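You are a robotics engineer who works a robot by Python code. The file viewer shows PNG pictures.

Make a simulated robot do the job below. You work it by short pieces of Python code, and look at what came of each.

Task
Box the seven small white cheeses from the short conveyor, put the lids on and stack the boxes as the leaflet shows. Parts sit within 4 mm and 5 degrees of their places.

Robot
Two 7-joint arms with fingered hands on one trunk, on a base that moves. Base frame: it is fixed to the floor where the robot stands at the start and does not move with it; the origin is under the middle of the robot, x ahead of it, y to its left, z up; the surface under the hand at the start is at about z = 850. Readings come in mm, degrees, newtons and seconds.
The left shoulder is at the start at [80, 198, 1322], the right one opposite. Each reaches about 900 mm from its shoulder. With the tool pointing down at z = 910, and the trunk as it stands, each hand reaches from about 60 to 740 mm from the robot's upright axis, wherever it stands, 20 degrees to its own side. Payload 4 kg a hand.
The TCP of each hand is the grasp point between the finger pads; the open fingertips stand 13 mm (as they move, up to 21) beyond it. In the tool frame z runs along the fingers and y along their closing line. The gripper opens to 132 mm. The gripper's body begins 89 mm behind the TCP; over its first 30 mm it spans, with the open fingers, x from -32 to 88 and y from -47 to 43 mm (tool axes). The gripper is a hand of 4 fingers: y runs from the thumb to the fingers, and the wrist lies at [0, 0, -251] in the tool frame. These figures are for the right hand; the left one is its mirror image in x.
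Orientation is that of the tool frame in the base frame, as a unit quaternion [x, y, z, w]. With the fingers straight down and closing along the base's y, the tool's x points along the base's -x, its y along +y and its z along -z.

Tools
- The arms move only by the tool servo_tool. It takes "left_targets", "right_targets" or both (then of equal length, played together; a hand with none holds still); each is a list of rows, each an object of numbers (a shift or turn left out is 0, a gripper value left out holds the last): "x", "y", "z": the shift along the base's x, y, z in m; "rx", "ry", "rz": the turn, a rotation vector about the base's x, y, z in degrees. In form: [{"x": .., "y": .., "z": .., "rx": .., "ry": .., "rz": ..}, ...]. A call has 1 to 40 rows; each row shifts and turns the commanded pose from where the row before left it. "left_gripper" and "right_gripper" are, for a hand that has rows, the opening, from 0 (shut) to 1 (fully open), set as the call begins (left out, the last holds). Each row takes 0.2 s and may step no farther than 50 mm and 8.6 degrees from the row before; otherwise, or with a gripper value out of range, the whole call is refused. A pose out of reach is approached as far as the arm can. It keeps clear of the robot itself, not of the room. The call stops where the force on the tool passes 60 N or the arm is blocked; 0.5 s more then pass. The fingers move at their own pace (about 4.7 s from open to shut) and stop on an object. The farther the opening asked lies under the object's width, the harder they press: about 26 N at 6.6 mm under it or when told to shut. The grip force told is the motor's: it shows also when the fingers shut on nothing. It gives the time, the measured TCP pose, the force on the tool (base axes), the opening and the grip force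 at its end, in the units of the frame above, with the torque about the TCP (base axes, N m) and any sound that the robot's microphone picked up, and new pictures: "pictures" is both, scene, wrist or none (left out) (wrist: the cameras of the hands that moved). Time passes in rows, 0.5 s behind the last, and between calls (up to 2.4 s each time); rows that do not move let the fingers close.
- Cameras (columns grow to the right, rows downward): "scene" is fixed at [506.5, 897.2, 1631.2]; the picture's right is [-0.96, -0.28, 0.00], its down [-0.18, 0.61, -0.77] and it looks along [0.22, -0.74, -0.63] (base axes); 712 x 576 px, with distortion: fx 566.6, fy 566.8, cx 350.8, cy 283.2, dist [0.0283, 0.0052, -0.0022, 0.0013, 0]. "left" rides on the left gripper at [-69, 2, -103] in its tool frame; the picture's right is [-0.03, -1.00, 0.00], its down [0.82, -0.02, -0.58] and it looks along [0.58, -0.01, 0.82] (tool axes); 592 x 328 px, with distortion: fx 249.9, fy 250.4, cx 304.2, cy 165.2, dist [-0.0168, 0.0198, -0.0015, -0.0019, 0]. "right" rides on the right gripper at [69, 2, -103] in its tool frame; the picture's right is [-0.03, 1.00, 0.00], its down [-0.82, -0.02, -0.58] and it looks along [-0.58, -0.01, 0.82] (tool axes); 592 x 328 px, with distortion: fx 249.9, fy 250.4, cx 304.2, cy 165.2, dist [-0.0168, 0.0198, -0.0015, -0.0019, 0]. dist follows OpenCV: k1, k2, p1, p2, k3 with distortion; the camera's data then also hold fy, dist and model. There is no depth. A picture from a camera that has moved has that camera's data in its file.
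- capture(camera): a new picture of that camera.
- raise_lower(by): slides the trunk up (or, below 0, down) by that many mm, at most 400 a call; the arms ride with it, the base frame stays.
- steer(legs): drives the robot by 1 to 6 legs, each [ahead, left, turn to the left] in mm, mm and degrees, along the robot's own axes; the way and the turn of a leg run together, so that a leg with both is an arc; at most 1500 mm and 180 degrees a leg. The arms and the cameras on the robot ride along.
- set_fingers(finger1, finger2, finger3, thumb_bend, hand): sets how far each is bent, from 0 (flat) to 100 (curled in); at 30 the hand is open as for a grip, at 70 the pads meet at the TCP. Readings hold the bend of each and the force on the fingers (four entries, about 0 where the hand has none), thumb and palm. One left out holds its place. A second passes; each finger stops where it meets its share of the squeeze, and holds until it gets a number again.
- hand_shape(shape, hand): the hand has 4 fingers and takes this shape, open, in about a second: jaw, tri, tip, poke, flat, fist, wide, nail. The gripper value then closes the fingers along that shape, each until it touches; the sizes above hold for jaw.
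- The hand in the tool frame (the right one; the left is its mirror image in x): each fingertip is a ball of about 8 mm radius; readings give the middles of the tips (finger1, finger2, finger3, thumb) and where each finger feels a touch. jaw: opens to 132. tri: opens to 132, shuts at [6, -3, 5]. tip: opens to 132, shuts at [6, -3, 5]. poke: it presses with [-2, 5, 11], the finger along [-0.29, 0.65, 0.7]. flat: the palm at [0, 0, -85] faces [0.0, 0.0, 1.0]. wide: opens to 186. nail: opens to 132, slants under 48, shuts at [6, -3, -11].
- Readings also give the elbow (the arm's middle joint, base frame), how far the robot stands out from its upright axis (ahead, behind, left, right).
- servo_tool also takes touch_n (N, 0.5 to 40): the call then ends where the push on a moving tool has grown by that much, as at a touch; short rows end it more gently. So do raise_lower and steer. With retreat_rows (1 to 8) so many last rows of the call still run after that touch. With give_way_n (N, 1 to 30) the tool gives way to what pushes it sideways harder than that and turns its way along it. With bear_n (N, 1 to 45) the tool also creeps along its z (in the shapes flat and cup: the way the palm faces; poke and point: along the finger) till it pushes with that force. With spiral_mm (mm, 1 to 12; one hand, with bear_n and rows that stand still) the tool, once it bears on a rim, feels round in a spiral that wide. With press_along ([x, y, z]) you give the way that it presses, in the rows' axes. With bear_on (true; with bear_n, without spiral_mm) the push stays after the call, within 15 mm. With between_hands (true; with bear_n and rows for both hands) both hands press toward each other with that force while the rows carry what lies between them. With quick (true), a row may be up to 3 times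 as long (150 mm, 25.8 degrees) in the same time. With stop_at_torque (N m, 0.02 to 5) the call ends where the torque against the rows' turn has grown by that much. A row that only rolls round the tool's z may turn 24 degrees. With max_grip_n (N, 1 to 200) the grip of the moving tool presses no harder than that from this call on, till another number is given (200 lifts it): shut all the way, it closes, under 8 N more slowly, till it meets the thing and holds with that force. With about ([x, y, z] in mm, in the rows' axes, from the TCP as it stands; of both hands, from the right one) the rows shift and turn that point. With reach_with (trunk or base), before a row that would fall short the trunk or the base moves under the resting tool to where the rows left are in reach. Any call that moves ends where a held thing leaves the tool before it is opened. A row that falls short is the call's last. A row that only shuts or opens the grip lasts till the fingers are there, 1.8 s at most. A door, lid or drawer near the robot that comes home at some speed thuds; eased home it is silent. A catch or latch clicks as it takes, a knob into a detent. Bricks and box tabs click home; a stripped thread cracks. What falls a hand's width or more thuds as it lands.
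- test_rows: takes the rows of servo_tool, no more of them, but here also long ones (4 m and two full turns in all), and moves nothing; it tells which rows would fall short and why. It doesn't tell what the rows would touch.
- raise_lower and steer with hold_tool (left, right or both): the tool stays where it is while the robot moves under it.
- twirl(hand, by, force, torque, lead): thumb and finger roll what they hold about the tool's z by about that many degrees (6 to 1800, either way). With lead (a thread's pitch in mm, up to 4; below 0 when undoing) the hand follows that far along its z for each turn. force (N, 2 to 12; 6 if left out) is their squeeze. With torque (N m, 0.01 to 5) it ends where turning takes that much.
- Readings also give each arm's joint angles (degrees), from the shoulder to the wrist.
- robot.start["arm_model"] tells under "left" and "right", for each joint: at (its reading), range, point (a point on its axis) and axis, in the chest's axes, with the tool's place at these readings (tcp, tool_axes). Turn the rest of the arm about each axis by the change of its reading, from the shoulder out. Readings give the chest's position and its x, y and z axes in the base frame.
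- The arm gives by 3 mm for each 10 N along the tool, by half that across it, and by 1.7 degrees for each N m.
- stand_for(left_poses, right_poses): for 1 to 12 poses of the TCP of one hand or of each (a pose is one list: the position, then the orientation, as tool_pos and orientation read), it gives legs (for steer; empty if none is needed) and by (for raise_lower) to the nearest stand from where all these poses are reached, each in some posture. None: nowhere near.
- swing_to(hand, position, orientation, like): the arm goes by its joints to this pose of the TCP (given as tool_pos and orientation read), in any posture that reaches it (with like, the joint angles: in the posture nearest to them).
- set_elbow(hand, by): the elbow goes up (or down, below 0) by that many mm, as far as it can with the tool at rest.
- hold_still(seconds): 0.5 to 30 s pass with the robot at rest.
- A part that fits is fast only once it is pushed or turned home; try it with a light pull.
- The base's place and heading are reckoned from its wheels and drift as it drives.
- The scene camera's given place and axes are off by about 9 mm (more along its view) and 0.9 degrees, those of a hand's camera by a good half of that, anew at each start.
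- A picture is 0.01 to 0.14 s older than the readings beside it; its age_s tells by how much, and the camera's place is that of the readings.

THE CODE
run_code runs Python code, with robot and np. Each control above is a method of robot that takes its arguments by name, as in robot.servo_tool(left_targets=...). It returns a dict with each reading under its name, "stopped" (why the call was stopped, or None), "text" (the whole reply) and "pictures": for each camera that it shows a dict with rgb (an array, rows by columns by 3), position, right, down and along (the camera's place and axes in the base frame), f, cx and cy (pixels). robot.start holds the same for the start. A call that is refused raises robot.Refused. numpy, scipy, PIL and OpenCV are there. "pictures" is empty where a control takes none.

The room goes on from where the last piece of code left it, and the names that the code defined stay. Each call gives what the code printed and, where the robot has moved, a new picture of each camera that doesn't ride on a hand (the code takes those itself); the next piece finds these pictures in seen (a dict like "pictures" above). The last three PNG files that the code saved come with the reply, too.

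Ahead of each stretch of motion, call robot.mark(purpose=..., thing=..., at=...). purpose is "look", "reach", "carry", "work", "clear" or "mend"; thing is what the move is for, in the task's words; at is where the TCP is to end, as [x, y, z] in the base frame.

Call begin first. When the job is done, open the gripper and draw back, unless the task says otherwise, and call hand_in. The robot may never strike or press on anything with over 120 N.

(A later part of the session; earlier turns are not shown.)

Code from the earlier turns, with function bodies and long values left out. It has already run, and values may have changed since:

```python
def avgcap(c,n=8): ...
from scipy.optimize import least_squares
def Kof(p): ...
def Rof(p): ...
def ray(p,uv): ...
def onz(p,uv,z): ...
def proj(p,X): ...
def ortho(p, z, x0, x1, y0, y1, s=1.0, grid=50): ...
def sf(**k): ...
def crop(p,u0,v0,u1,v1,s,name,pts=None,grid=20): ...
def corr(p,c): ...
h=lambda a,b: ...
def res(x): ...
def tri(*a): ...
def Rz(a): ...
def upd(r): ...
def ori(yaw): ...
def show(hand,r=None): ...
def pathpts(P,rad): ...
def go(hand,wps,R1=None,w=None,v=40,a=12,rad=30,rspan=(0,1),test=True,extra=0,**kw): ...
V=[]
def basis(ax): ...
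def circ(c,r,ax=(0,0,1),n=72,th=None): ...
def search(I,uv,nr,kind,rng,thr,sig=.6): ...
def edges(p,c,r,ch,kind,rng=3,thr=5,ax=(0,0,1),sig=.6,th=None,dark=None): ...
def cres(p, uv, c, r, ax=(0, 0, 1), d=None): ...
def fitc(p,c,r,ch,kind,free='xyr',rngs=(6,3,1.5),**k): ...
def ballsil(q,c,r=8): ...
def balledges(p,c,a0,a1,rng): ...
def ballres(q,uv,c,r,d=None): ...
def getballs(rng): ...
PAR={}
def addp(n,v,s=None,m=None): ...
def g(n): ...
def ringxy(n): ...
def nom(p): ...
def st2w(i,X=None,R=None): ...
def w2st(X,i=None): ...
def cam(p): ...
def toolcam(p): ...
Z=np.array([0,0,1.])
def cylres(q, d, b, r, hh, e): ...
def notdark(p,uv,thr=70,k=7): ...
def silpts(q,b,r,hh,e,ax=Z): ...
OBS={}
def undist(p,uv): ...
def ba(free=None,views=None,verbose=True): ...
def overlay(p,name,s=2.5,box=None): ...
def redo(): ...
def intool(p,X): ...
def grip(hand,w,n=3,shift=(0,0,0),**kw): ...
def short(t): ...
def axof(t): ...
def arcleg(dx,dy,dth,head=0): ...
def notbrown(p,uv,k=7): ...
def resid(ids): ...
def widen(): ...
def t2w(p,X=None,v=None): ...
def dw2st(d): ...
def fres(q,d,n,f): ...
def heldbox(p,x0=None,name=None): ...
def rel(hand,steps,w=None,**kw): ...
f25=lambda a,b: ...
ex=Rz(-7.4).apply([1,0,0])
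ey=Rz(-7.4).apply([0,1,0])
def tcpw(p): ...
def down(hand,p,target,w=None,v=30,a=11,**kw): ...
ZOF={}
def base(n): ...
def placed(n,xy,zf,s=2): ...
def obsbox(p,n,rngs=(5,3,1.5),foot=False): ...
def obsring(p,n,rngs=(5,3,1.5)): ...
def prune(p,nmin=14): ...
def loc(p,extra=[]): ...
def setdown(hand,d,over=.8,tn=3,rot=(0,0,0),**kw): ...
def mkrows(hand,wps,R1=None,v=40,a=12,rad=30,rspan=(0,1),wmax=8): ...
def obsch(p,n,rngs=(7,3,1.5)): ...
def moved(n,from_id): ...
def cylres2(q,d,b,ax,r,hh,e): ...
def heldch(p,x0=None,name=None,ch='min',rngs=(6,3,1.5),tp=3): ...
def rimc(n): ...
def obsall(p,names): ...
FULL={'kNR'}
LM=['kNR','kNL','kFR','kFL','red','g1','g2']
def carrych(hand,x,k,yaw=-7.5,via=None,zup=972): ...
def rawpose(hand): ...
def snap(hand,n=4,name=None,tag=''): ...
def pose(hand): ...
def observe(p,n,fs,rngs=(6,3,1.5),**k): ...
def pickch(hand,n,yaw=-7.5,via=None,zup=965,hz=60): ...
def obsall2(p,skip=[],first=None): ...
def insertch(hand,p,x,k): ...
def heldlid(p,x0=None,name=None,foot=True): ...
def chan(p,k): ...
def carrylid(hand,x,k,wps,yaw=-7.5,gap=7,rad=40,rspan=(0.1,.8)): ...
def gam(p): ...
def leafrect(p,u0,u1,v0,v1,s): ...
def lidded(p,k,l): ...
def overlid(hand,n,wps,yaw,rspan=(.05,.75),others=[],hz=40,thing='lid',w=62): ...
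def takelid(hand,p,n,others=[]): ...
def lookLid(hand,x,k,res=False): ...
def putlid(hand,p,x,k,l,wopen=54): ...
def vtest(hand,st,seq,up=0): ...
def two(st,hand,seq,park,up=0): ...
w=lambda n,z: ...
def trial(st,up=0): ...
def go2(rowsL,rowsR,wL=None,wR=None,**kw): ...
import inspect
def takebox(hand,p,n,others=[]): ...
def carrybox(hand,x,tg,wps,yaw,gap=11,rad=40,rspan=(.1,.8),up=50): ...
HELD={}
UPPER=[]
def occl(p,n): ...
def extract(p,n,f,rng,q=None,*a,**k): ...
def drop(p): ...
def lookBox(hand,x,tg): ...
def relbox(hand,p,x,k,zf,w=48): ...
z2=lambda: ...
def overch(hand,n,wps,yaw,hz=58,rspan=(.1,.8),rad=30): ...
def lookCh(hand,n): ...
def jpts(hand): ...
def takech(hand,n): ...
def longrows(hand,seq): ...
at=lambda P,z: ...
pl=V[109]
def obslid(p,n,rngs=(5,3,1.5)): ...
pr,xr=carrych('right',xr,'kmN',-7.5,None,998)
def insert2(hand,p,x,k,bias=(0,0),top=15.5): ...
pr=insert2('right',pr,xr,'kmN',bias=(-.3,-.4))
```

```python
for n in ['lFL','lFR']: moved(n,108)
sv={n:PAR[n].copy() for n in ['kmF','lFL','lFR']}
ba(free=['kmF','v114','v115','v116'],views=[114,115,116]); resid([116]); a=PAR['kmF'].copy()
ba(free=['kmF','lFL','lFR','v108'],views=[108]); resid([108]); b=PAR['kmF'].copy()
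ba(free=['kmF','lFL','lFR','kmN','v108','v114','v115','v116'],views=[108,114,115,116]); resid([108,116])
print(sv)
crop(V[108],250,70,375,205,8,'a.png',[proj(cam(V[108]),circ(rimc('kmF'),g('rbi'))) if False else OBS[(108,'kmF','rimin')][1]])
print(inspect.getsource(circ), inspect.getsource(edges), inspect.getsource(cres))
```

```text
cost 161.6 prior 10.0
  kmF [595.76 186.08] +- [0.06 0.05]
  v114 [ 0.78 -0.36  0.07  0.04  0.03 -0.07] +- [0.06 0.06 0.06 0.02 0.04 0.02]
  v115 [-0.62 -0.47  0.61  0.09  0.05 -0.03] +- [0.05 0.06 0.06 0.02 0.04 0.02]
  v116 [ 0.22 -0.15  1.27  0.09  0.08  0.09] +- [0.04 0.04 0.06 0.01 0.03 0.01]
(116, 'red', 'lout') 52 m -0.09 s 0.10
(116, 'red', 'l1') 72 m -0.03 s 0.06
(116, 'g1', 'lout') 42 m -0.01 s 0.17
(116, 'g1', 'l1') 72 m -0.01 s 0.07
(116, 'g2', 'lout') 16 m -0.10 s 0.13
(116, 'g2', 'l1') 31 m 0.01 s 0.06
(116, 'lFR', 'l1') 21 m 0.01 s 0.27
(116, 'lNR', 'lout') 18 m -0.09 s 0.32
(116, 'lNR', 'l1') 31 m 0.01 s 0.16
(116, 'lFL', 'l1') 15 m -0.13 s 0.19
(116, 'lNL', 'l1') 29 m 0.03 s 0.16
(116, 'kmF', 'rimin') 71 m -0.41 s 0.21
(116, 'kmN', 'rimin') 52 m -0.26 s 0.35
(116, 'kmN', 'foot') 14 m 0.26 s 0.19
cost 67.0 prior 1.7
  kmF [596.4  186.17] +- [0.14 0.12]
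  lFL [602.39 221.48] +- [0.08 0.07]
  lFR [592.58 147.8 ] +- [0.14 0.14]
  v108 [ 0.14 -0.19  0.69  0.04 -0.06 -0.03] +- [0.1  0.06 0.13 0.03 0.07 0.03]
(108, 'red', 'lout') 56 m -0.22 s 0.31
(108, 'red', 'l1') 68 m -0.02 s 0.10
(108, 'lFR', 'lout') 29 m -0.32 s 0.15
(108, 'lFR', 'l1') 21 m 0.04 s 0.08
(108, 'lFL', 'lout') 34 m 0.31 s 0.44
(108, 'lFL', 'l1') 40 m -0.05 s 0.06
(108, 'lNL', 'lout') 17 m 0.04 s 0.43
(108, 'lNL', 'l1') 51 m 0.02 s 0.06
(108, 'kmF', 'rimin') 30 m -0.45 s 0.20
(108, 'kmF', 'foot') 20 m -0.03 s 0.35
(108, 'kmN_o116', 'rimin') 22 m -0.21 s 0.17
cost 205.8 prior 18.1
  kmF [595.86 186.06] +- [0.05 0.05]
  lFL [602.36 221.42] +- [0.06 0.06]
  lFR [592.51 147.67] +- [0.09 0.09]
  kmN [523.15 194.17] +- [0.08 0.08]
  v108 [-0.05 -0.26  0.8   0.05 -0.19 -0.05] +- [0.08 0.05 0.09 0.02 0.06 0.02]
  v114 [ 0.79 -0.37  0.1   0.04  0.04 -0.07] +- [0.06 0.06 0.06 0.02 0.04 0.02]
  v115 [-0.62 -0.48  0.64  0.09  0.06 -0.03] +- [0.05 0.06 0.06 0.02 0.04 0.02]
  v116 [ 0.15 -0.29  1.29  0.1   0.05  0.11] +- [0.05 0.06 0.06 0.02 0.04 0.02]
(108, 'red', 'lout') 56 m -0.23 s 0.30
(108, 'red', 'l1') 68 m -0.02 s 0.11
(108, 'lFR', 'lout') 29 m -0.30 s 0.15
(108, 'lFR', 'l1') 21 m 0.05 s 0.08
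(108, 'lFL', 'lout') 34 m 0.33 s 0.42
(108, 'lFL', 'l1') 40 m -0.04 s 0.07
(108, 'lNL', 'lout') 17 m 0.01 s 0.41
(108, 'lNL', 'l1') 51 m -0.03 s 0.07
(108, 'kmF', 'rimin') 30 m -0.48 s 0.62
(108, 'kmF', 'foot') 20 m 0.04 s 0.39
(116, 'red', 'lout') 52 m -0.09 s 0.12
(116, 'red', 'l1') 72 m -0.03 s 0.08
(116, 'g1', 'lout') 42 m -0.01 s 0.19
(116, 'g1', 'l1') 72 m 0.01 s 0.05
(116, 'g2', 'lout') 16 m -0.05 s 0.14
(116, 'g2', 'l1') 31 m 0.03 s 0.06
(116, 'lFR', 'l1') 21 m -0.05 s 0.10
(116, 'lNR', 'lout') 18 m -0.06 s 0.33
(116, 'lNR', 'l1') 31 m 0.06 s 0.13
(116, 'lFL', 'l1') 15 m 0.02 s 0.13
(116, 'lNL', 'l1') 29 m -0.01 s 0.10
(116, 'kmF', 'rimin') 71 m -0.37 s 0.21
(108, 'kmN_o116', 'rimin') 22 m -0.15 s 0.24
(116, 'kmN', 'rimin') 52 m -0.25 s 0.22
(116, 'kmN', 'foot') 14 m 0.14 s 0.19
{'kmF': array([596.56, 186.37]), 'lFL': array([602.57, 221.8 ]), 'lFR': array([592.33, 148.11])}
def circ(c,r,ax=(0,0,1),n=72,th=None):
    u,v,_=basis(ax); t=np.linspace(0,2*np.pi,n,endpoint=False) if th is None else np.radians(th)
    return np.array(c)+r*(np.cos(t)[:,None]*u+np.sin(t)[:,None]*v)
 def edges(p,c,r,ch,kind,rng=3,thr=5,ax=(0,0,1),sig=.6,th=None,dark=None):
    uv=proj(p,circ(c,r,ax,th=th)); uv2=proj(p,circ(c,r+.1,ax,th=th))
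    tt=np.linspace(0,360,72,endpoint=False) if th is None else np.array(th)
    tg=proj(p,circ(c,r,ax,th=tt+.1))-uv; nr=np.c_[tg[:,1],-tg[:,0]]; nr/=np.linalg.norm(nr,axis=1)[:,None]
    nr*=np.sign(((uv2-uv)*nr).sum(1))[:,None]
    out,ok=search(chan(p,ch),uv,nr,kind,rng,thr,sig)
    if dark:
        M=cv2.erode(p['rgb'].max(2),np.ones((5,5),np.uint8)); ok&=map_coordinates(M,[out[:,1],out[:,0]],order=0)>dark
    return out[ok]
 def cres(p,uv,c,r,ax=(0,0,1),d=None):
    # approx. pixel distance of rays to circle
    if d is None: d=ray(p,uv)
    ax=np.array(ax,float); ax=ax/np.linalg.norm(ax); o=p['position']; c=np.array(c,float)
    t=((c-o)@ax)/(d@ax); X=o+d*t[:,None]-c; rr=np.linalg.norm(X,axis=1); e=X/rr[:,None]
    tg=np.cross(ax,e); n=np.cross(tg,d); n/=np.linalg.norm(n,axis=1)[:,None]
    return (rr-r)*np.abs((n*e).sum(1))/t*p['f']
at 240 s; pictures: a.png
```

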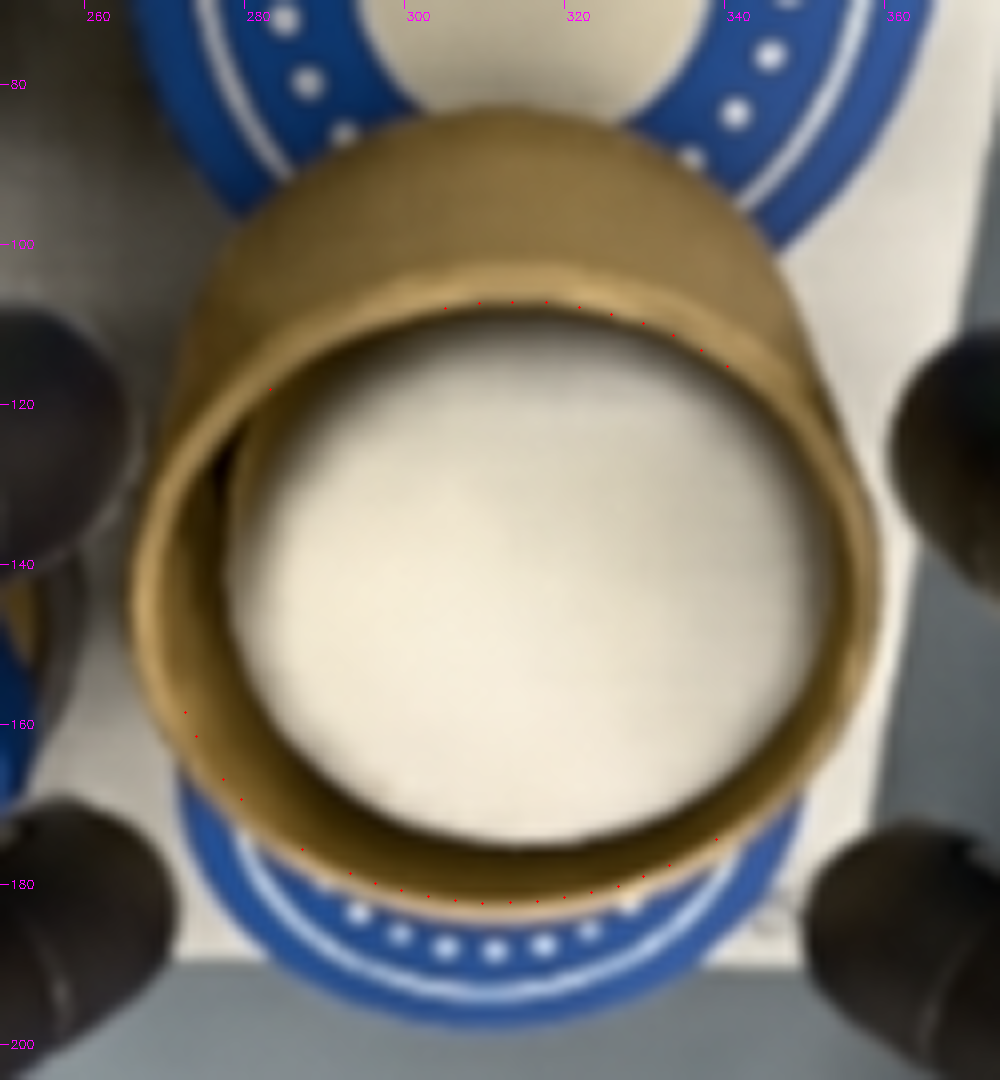

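```python
PAR['kmF'][:]=[596.0,186.1]
def tri2(obs):
    A=np.zeros((3,3)); b=np.zeros(3); L=[]
    for i,uv in obs:
        q=cam(V[i]); d=ray(q,np.array([uv],float))[0]; d/=np.linalg.norm(d); M=np.eye(3)-np.outer(d,d); A+=M; b+=M@q['position']; L.append((M,q['position']))
    X=np.linalg.solve(A,b); return X,[np.linalg.norm(M@(X-o)).round(1) for M,o in L]
for o in ([(110,(111/2.5,37/2.5)),(86,(631/2.5,737/2.5))],[(110,(137/2.5,36/2.5)),(86,(646/2.5,736/2.5))],[(110,(243/2.5,29/2.5)),(86,(667/2.5,649/2.5))]):
    X,e=tri2(o); d=X-base('B3'); print(X,e,'table frame from B3',d[:2]@np.array(ex)[:2],d[:2]@np.array(ey)[:2],d[2])
```

```text
[ 630.82 -297.07  934.91] [np.float64(0.4), np.float64(0.4)] table frame from B3 33.73798091533388 24.867870223515983 84.78878427754887
[ 631.2  -292.6   934.69] [np.float64(0.6), np.float64(0.6)] table frame from B3 33.5447006021815 29.35384539120885 84.57339509419205
[ 631.91 -290.46  906.9 ] [np.float64(0.2), np.float64(0.2)] table frame from B3 33.972298620549054 31.56165661787326 56.781184817791086
at 240 s; pictures: none, as the robot has not moved
```

```python
b=w2st(base('B3')); p0,_=pose('right')
robot.mark(purpose='reach',thing='box',at=list((b+Z*25).round()))
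go('right',[[p0[0],p0[1],988],b+Z*125,b+Z*66],ori(17.5),w=53,rad=28,v=45,a=(11,7),rspan=(.15,.8))
pr=snap('right',4,None,'over B3'); obsbox(pr,'B3',(8,4,3,1.5),foot=True); loc(pr); print(base('B3')-tcpw(pr)); overlay(pr,'a.png')
pl=snap('left',4,None,'over g2'); obslid(pl,'g2',(8,3,1.5)); loc(pl); d=base('g2')-tcpw(pl); print(d); assert np.hypot(*d[:2])<4
robot.mark(purpose='reach',thing='lid',at=list((w2st(base('g2'))+Z*15).round()))
xl=takelid('left',pl,'g2')
```

```text
t 245.2 stop None | pos [596.6, -314.6, 912.8] rot [17.25  0.13  0.1 ] F [-1.0, -0.2, -0.5] w 53.7 gf 0.0 ff [0.1, 0.0, 0.0, 0.0, 0.0, 0.0] chest [332.4, 363.3, 1415.7]
    right joints allow a turn about the tool's z of: [190.0, -150.0]
view 117 over B3
cost 21.3 prior 0.5
  v117 [ 0.27  0.27  0.53  0.01 -0.02  0.  ] +- [0.12 0.07 0.23 0.08 0.08 0.08]
[  0.52   0.21 -63.86]
view 118 over g2
  no 118 g2 lout 8
cost 22.9 prior 2.3
  v118 [ 0.64 -0.82  1.09  0.   -0.01 -0.  ] +- [0.08 0.06 0.15 0.08 0.08 0.08]
[  0.62   1.11 -42.97]
t 246.1 stop None | pos [666.8, 389.4, 864.6] rot [172.78   0.11   0.12] F [0.5, -0.5, 0.3] w 61.2 gf 0.0 ff [0.0, 0.0, 0.0, 0.0, 0.1, 0.1] chest [332.4, 363.3, 1415.7]
    left joints allow a turn about the tool's z of: [250.0, -100.0]
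view 119 around g2
  no 119 g2 lout 0
cost 24.0 prior 4.4
  v119 [ 0.65 -0.85  1.8   0.   -0.01  0.  ] +- [0.08 0.03 0.12 0.08 0.08 0.08]
corr [-0.21 -0.09 -0.96]
t 247.9 stop None | pos [666.7, 387.7, 863.6] rot [172.78   0.    -0.  ] F [-1.2, -0.4, 2.3] w 42.9 gf 3.1 ff [3.6, 5.0, 2.4, 0.0, 4.3, 0.0] chest [332.1, 363.3, 1415.7]
    left_mean force: [-0.2, -0.04, 2.04]
    left_touch: [[-15.6, 26.9, 6.1], [16.6, 27.8, 7.7], [14.3, -23.6, 5.0], [-15.7, -23.8, 5.9]]
    right_mean force: [0.01, -0.28, 0.51]
    left joints allow a turn about the tool's z of: [250.0, -100.0]
   tips [[-17.4, 32.5, 5.1], [17.2, 31.7, 6.1], [17.6, -28.4, 5.3], [-19.6, -27.6, 5.5]]
view 120 g2 held
held lid [ 0.19  1.44 14.35  0.01 -0.21] n [72, 72, 21] rms 0.09
at 248 s; pictures: scene, a.png, c.png, b.png
```

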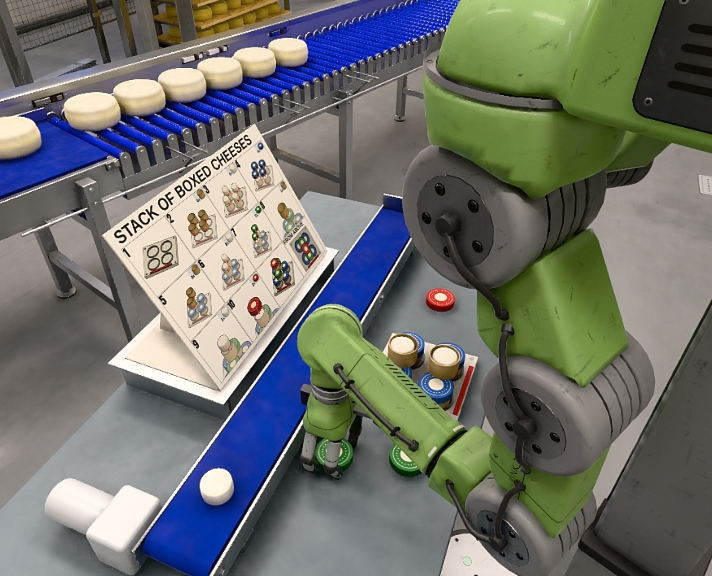

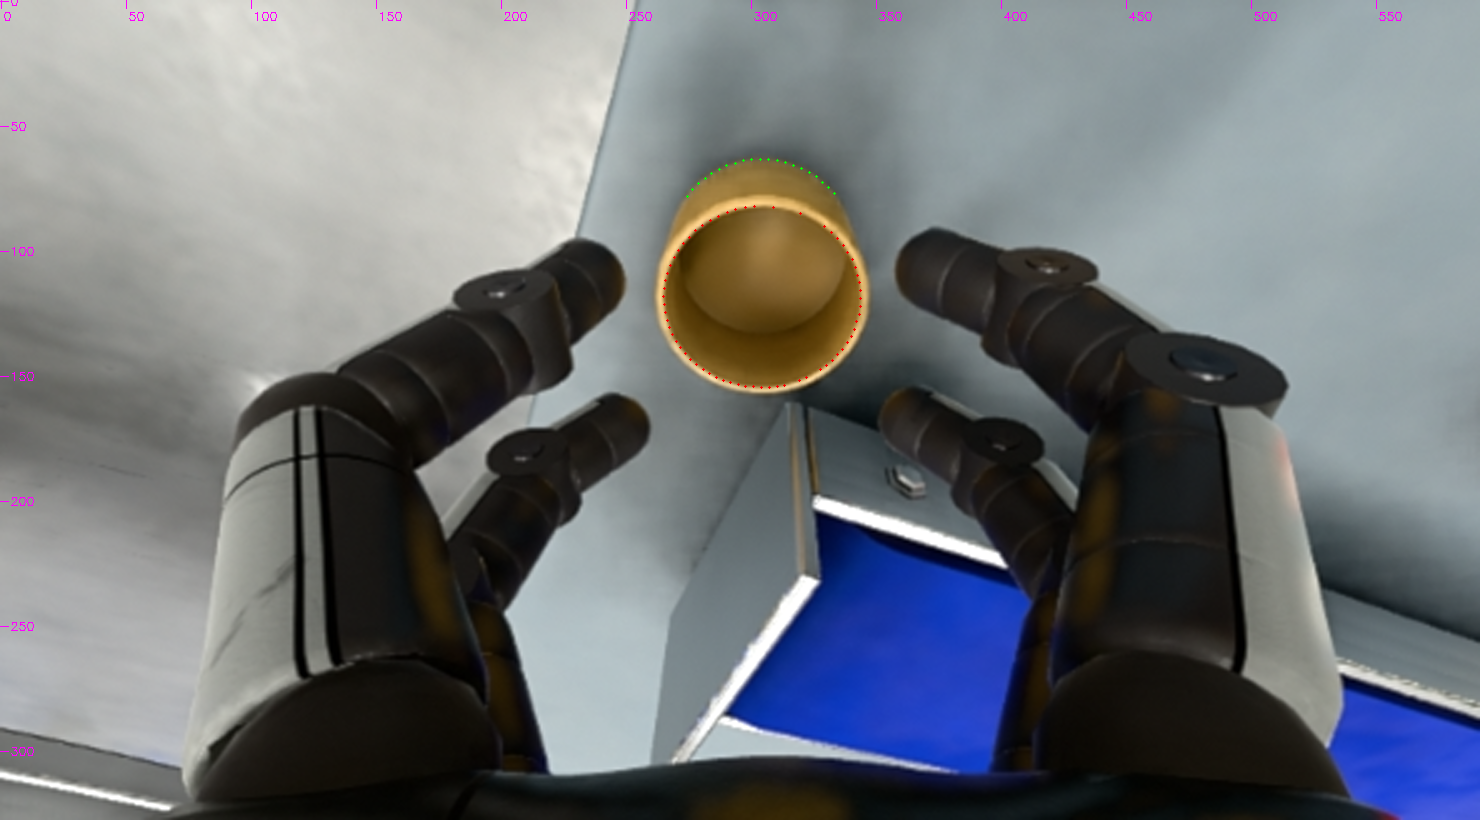

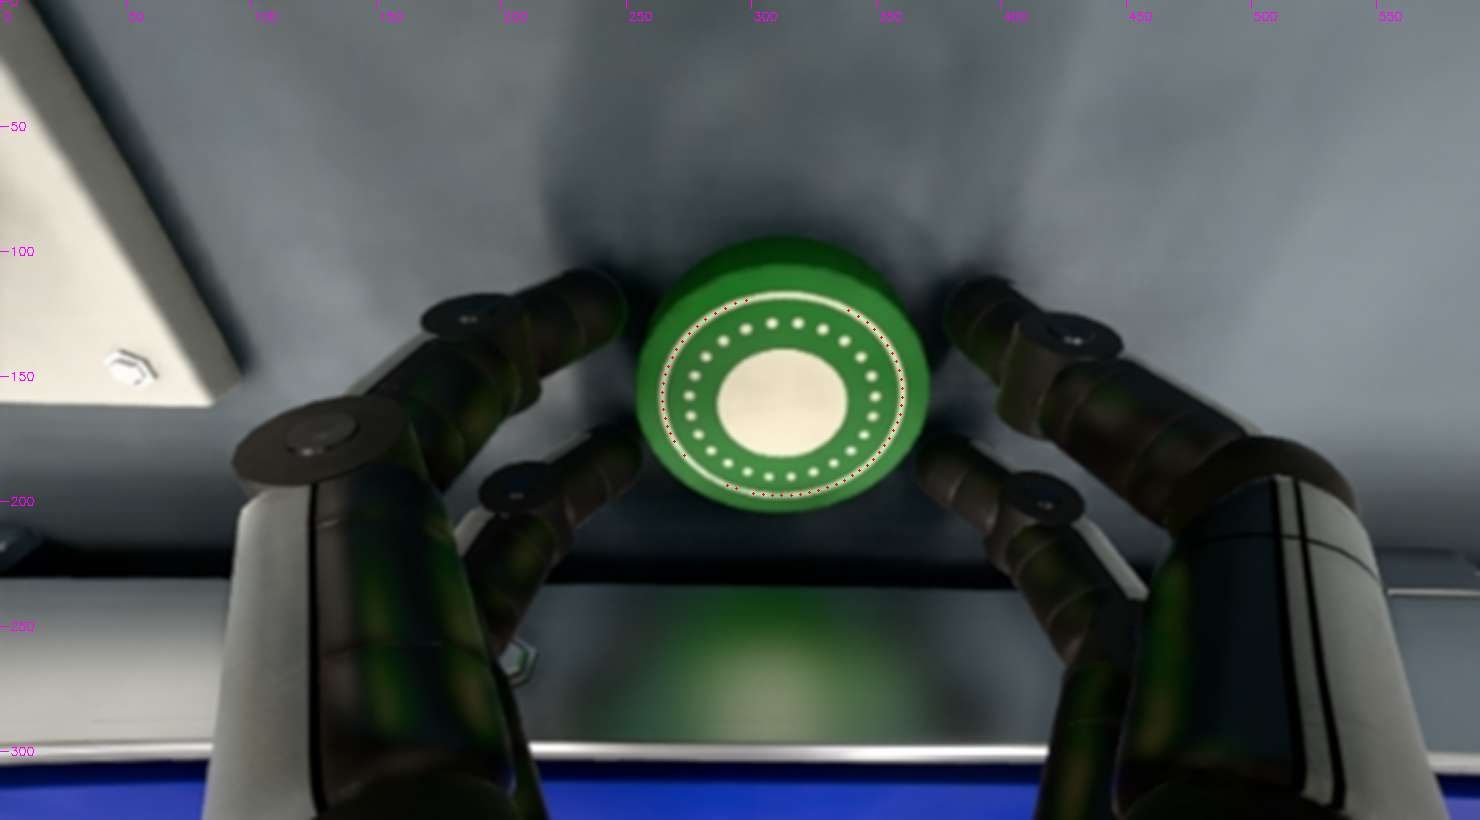

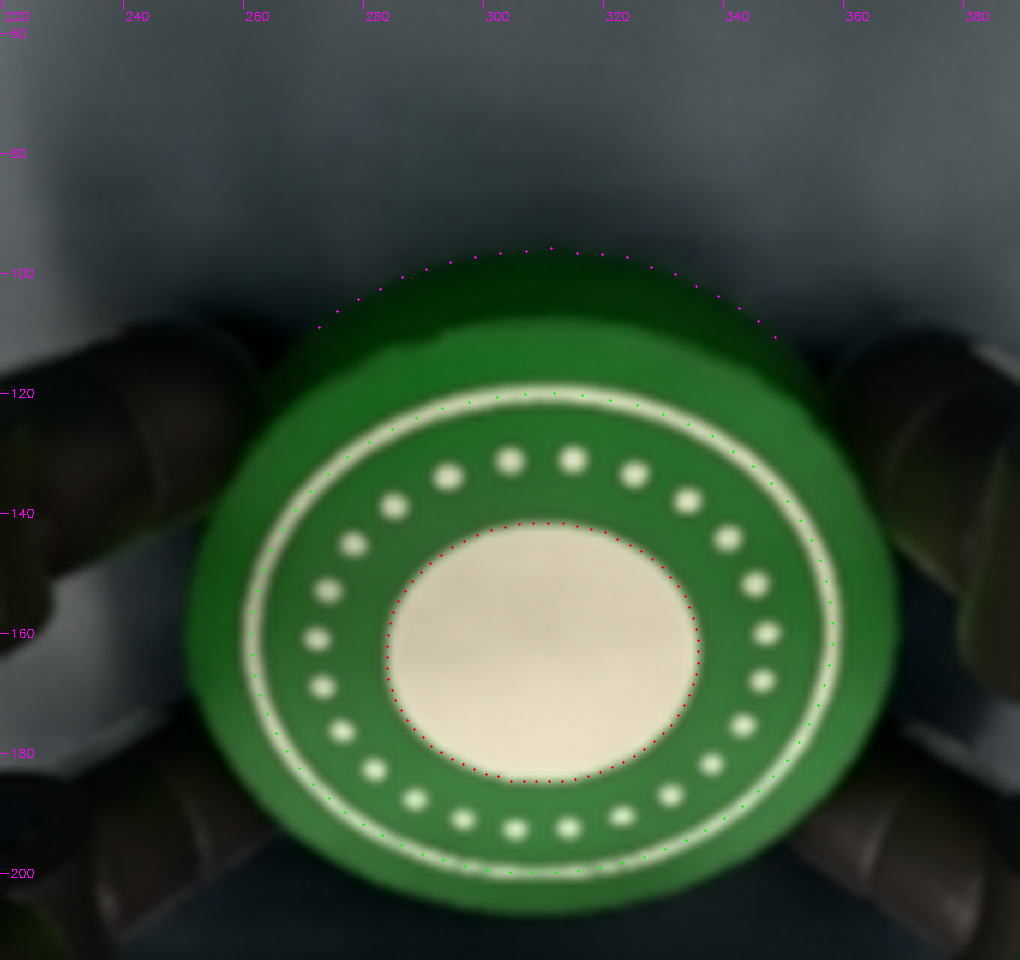

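```python
def lookLid(hand,x,k,res=False):
    p=snap(hand,4,None,'lid low'); x=heldlid(p,x,'b.png'); HELD[hand]=(x,g('rlo'),g('hl')); obsall2(p,[k])
    if res: resid([p['id']])
    print('to go',rimc(k)-t2w(p,x[:3]),t2w(p,v=axof(x[3:]))*57.3); overlay(p,'a.png'); return p,x
p0,_=pose('left')
pl,xl=carrylid('left',xl,'kmF',[at(p0,960)],172.5); resid([pl['id']])
```

```text
t 251.0 stop None | pos [599.8, 191.9, 952.8] rot [172.78   0.11   0.12] F [0.7, -0.4, -0.9] w 42.8 gf 3.1 ff [3.3, 3.2, 2.5, 0.1, 3.9, 0.0] chest [332.5, 363.5, 1416.8]
    left_mean force: [-0.41, 0.17, -0.4]
    left_touch: [[-14.6, 25.6, 5.0], [14.9, 27.1, 5.6], [15.3, -24.2, 4.5], [-16.1, -23.5, 4.7]]
    right_mean force: [-0.29, -0.25, 0.1]
    left joints allow a turn about the tool's z of: [280.0, -90.0]
view 121 lid low
held lid [ 0.29  1.42 14.51  0.07 -0.2 ] n [72, 72, 21] rms 0.06
  no 121 lFR lout 8
  no 121 lNR lout 11
  no 121 lFL lout 4
cost 31.3 prior 2.6
cost 33.8 prior 3.1
  v121 [ 0.5  -0.62  0.6  -0.1  -0.   -0.06] +- [0.06 0.05 0.09 0.02 0.05 0.02]
to go [-0.89 -1.55 -6.83] [ 0.29 -0.21 57.3 ]
(121, 'red', 'lout') 28 m -0.00 s 0.10
(121, 'red', 'l1') 31 m 0.01 s 0.04
(121, 'g1', 'lout') 19 m -0.09 s 0.13
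(121, 'g1', 'l1') 31 m -0.01 s 0.04
(121, 'lFR', 'l1') 27 m -0.08 s 0.05
(121, 'lNR', 'l1') 18 m -0.17 s 0.09
(121, 'lFL', 'l1') 24 m -0.05 s 0.05
(121, 'lNL', 'l1') 20 m 0.03 s 0.05
(121, 'kmN', 'rimin') 29 m 0.02 s 0.25
at 251 s; pictures: scene, b.png, a.png
```

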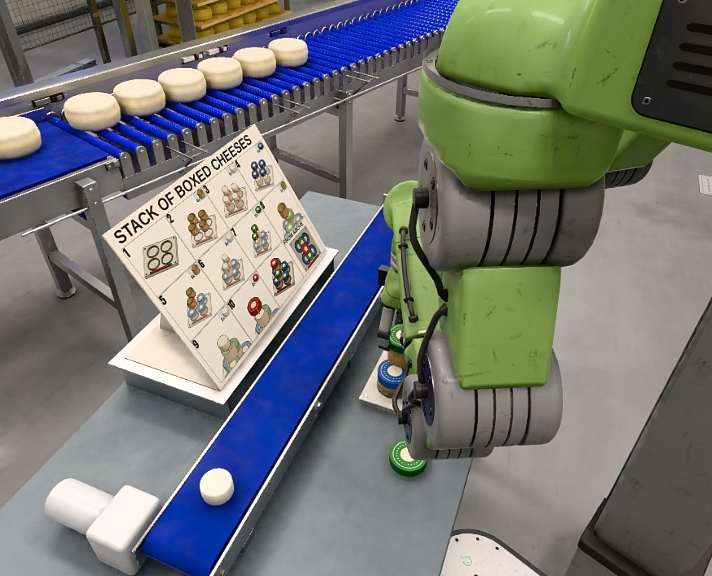

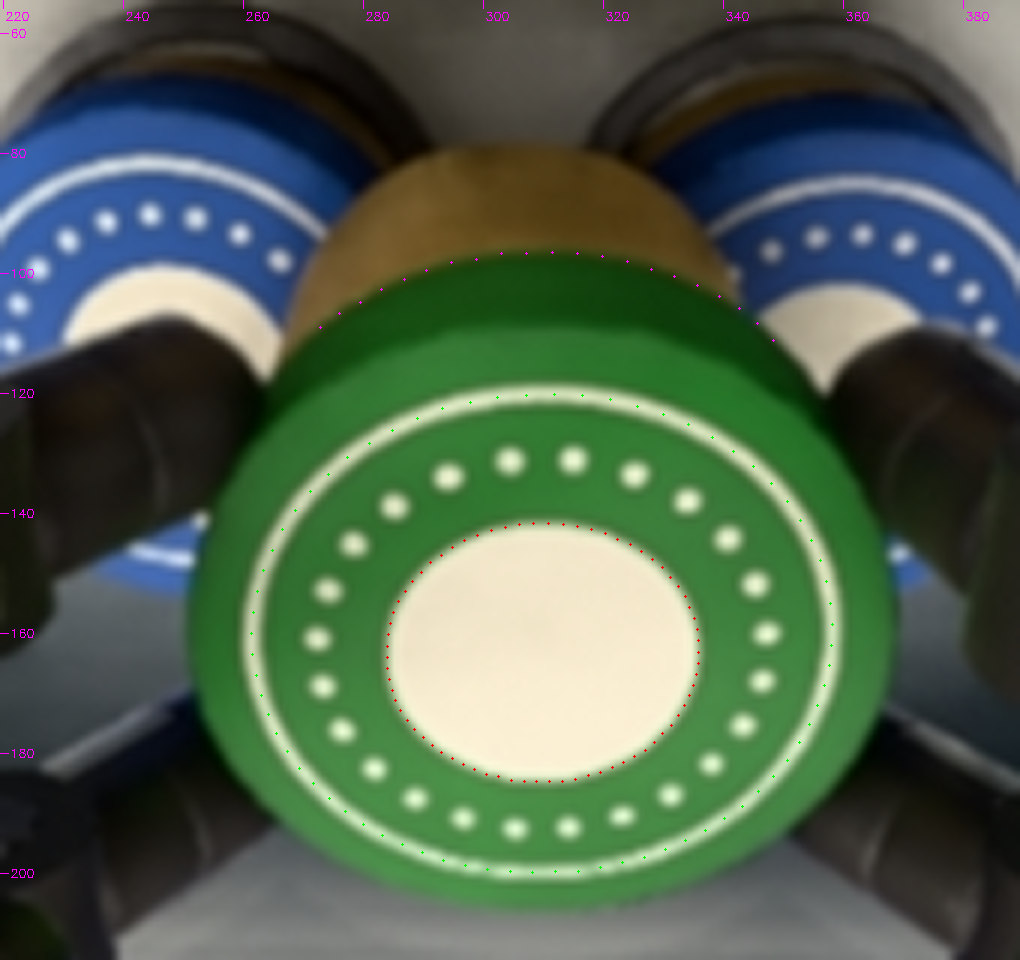

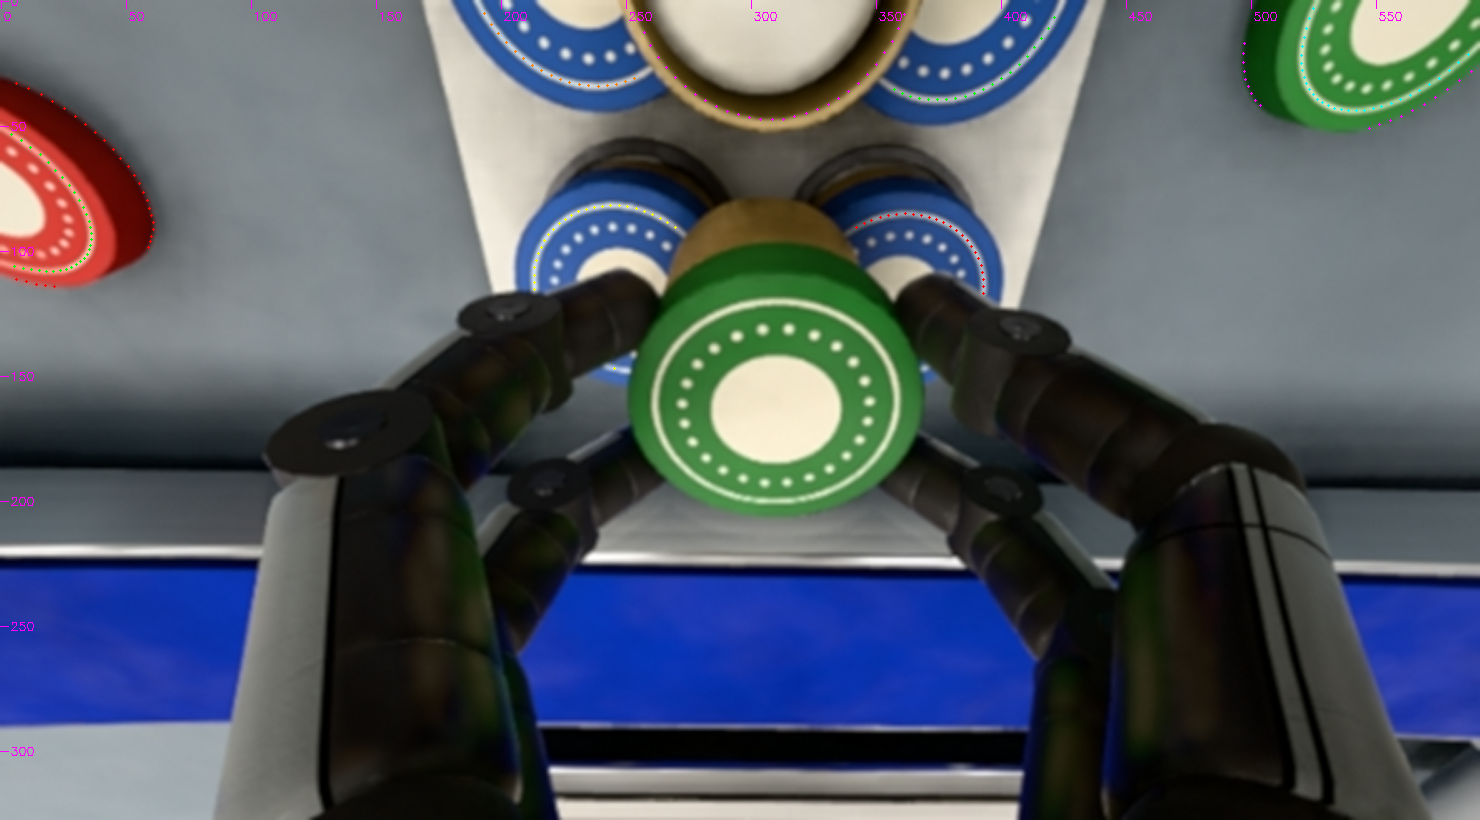

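```python
def footchk(p,k):
    q=cam(p); b=base(k); v=q['position']-b; u_,v_,_=basis((0,0,1)); az=np.degrees(np.arctan2(v@v_,v@u_))
    uv=edges(q,b,g('rbo'),'yel','fall',2.5,4,th=az+np.arange(-55,56,3.)); d=ray(q,uv)
    s=least_squares(lambda x:np.r_[cres(q,None,b+[x[0],x[1],0],g('rbo'),(0,0,1),d),x/3],[0,0],loss='soft_l1',f_scale=.4); print('foot says shift',s.x,len(uv),np.std(s.fun).round(2)); return s.x
def lidded(p,k,l):
    HELD.pop(p['hand'],None); FULL.discard(k); LM.remove(k); placed(l,base(k)[:2],(lambda f:(lambda:f()+g('hb')-g('ov')+.2))(ZOF[k])); UPPER.append(l)
    obsall2(p); obslid(p,l); loc(p,[l]); obslid(p,l); loc(p,[l]); LM.append(l); print('lid at',base(l)-base(k)); resid([p['id']])
s=footchk(pl,'kmF'); assert np.abs(s).max()<.9
pl=putlid('left',pl,xl,'kmF','lmF',54)
```

```text
foot says shift [-0.15 -0.11] 37 0.34
t 251.8 stop None | pos [597.8, 189.6, 948.8] rot [172.2    0.11   0.12] F [-0.3, -0.5, 0.2] w 42.8 gf 3.2 ff [3.2, 3.2, 2.4, 0.0, 3.9, 0.0] chest [332.5, 363.5, 1416.8]
    left_touch: [[-14.7, 25.5, 4.5], [14.7, 27.0, 4.9], [14.7, -24.1, 4.1], [-16.0, -23.5, 5.2]]
    left joints allow a turn about the tool's z of: [280.0, -90.0]
view 122 lid low
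held lid [ 0.24  1.41 14.45  0.09 -0.26] n [72, 72, 21] rms 0.08
  no 122 lFR lout 6
  no 122 lNR lout 9
  no 122 lNR l1 11
  no 122 lFL lout 5
cost 29.7 prior 6.4
cost 31.1 prior 6.3
  v122 [ 1.73  0.04  0.99 -0.07 -0.04  0.09] +- [0.06 0.05 0.09 0.02 0.05 0.02]
to go [-0.15  0.55 -2.23] [ 0.38 -0.28 57.3 ]
t 253.3 stop None | pos [599.3, 189.8, 935.3] rot [172.2    0.11   0.01] F [0.6, 1.0, 3.0] w 42.8 gf 3.7 ff [3.2, 3.5, 2.9, 0.0, 4.0, 0.0] chest [332.4, 364.0, 1416.9]
    left_touch: [[-15.2, 26.2, 5.2], [15.4, 27.4, 5.2], [14.6, -23.3, 5.1], [-15.9, -23.2, 4.4]]
    left joints allow a turn about the tool's z of: [290.0, -80.0]
view 123 lid low
held lid [ 0.31  1.27 14.14 -0.03 -0.1 ] n [72, 72, 21] rms 0.09
  no 123 lFR lout 8
  no 123 lNR lout 11
  no 123 lFL lout 3
cost 33.6 prior 1.2
cost 39.8 prior 2.3
  v123 [ 0.07 -0.18  0.24  0.06 -0.08  0.06] +- [0.04 0.05 0.08 0.03 0.05 0.02]
to go [-0.44  0.6  11.92] [ 0.17 -0.02 57.3 ]
t 254.7 stop None | pos [599.4, 190.2, 933.7] rot [172.2    0.11   0.12] F [-1.1, -0.5, 0.2] w 53.6 gf 0.0 ff [0.0, 0.0, 0.0, 0.0, 0.0, 0.0] chest [332.5, 363.6, 1416.8]
    left joints allow a turn about the tool's z of: [290.0, -80.0]
view 124 lid released
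  no 124 lFR lout 7
  no 124 lFL lout 5
cost 82.1 prior 4.5
cost 92.5 prior 6.7
  v124 [ 0.03  0.31  0.09 -0.14 -0.14 -0.04] +- [0.04 0.05 0.08 0.03 0.05 0.02]
cost 109.4 prior 10.1
  v124 [-0.04  0.31  0.26 -0.14 -0.21 -0.04] +- [0.03 0.05 0.06 0.03 0.04 0.02]
  lmF [595.9  185.86] +- [0.05 0.06]
cost 109.6 prior 10.2
  v124 [-0.05  0.31  0.27 -0.14 -0.21 -0.04] +- [0.03 0.05 0.06 0.03 0.04 0.02]
  lmF [595.89 185.86] +- [0.05 0.06]
lid at [-0.11 -0.24 22.11]
(124, 'red', 'lout') 18 m -0.05 s 0.25
(124, 'red', 'l1') 17 m 0.15 s 0.28
(124, 'g1', 'lout') 14 m 0.04 s 0.10
(124, 'g1', 'l1') 23 m -0.07 s 0.03
(124, 'lFR', 'l1') 29 m 0.33 s 0.24
(124, 'lNR', 'l1') 19 m 0.06 s 0.06
(124, 'lFL', 'l1') 22 m 0.09 s 0.10
(124, 'lNL', 'lout') 14 m -0.06 s 0.18
(124, 'lNL', 'l1') 20 m 0.17 s 0.07
(124, 'kmN', 'rimin') 31 m 0.21 s 0.20
(124, 'lmF', 'lout') 19 m -0.19 s 0.25
(124, 'lmF', 'l1') 72 m -0.11 s 0.07
held lid [ 0.41  1.52 12.69 -0.19 -0.11] n [72, 72, 21] rms 0.09
seat [ 0.05  0.26 11.67] [ 0.08  0.09 57.3 ]
at 255 s; pictures: scene, b.png, a.png, c.png
```

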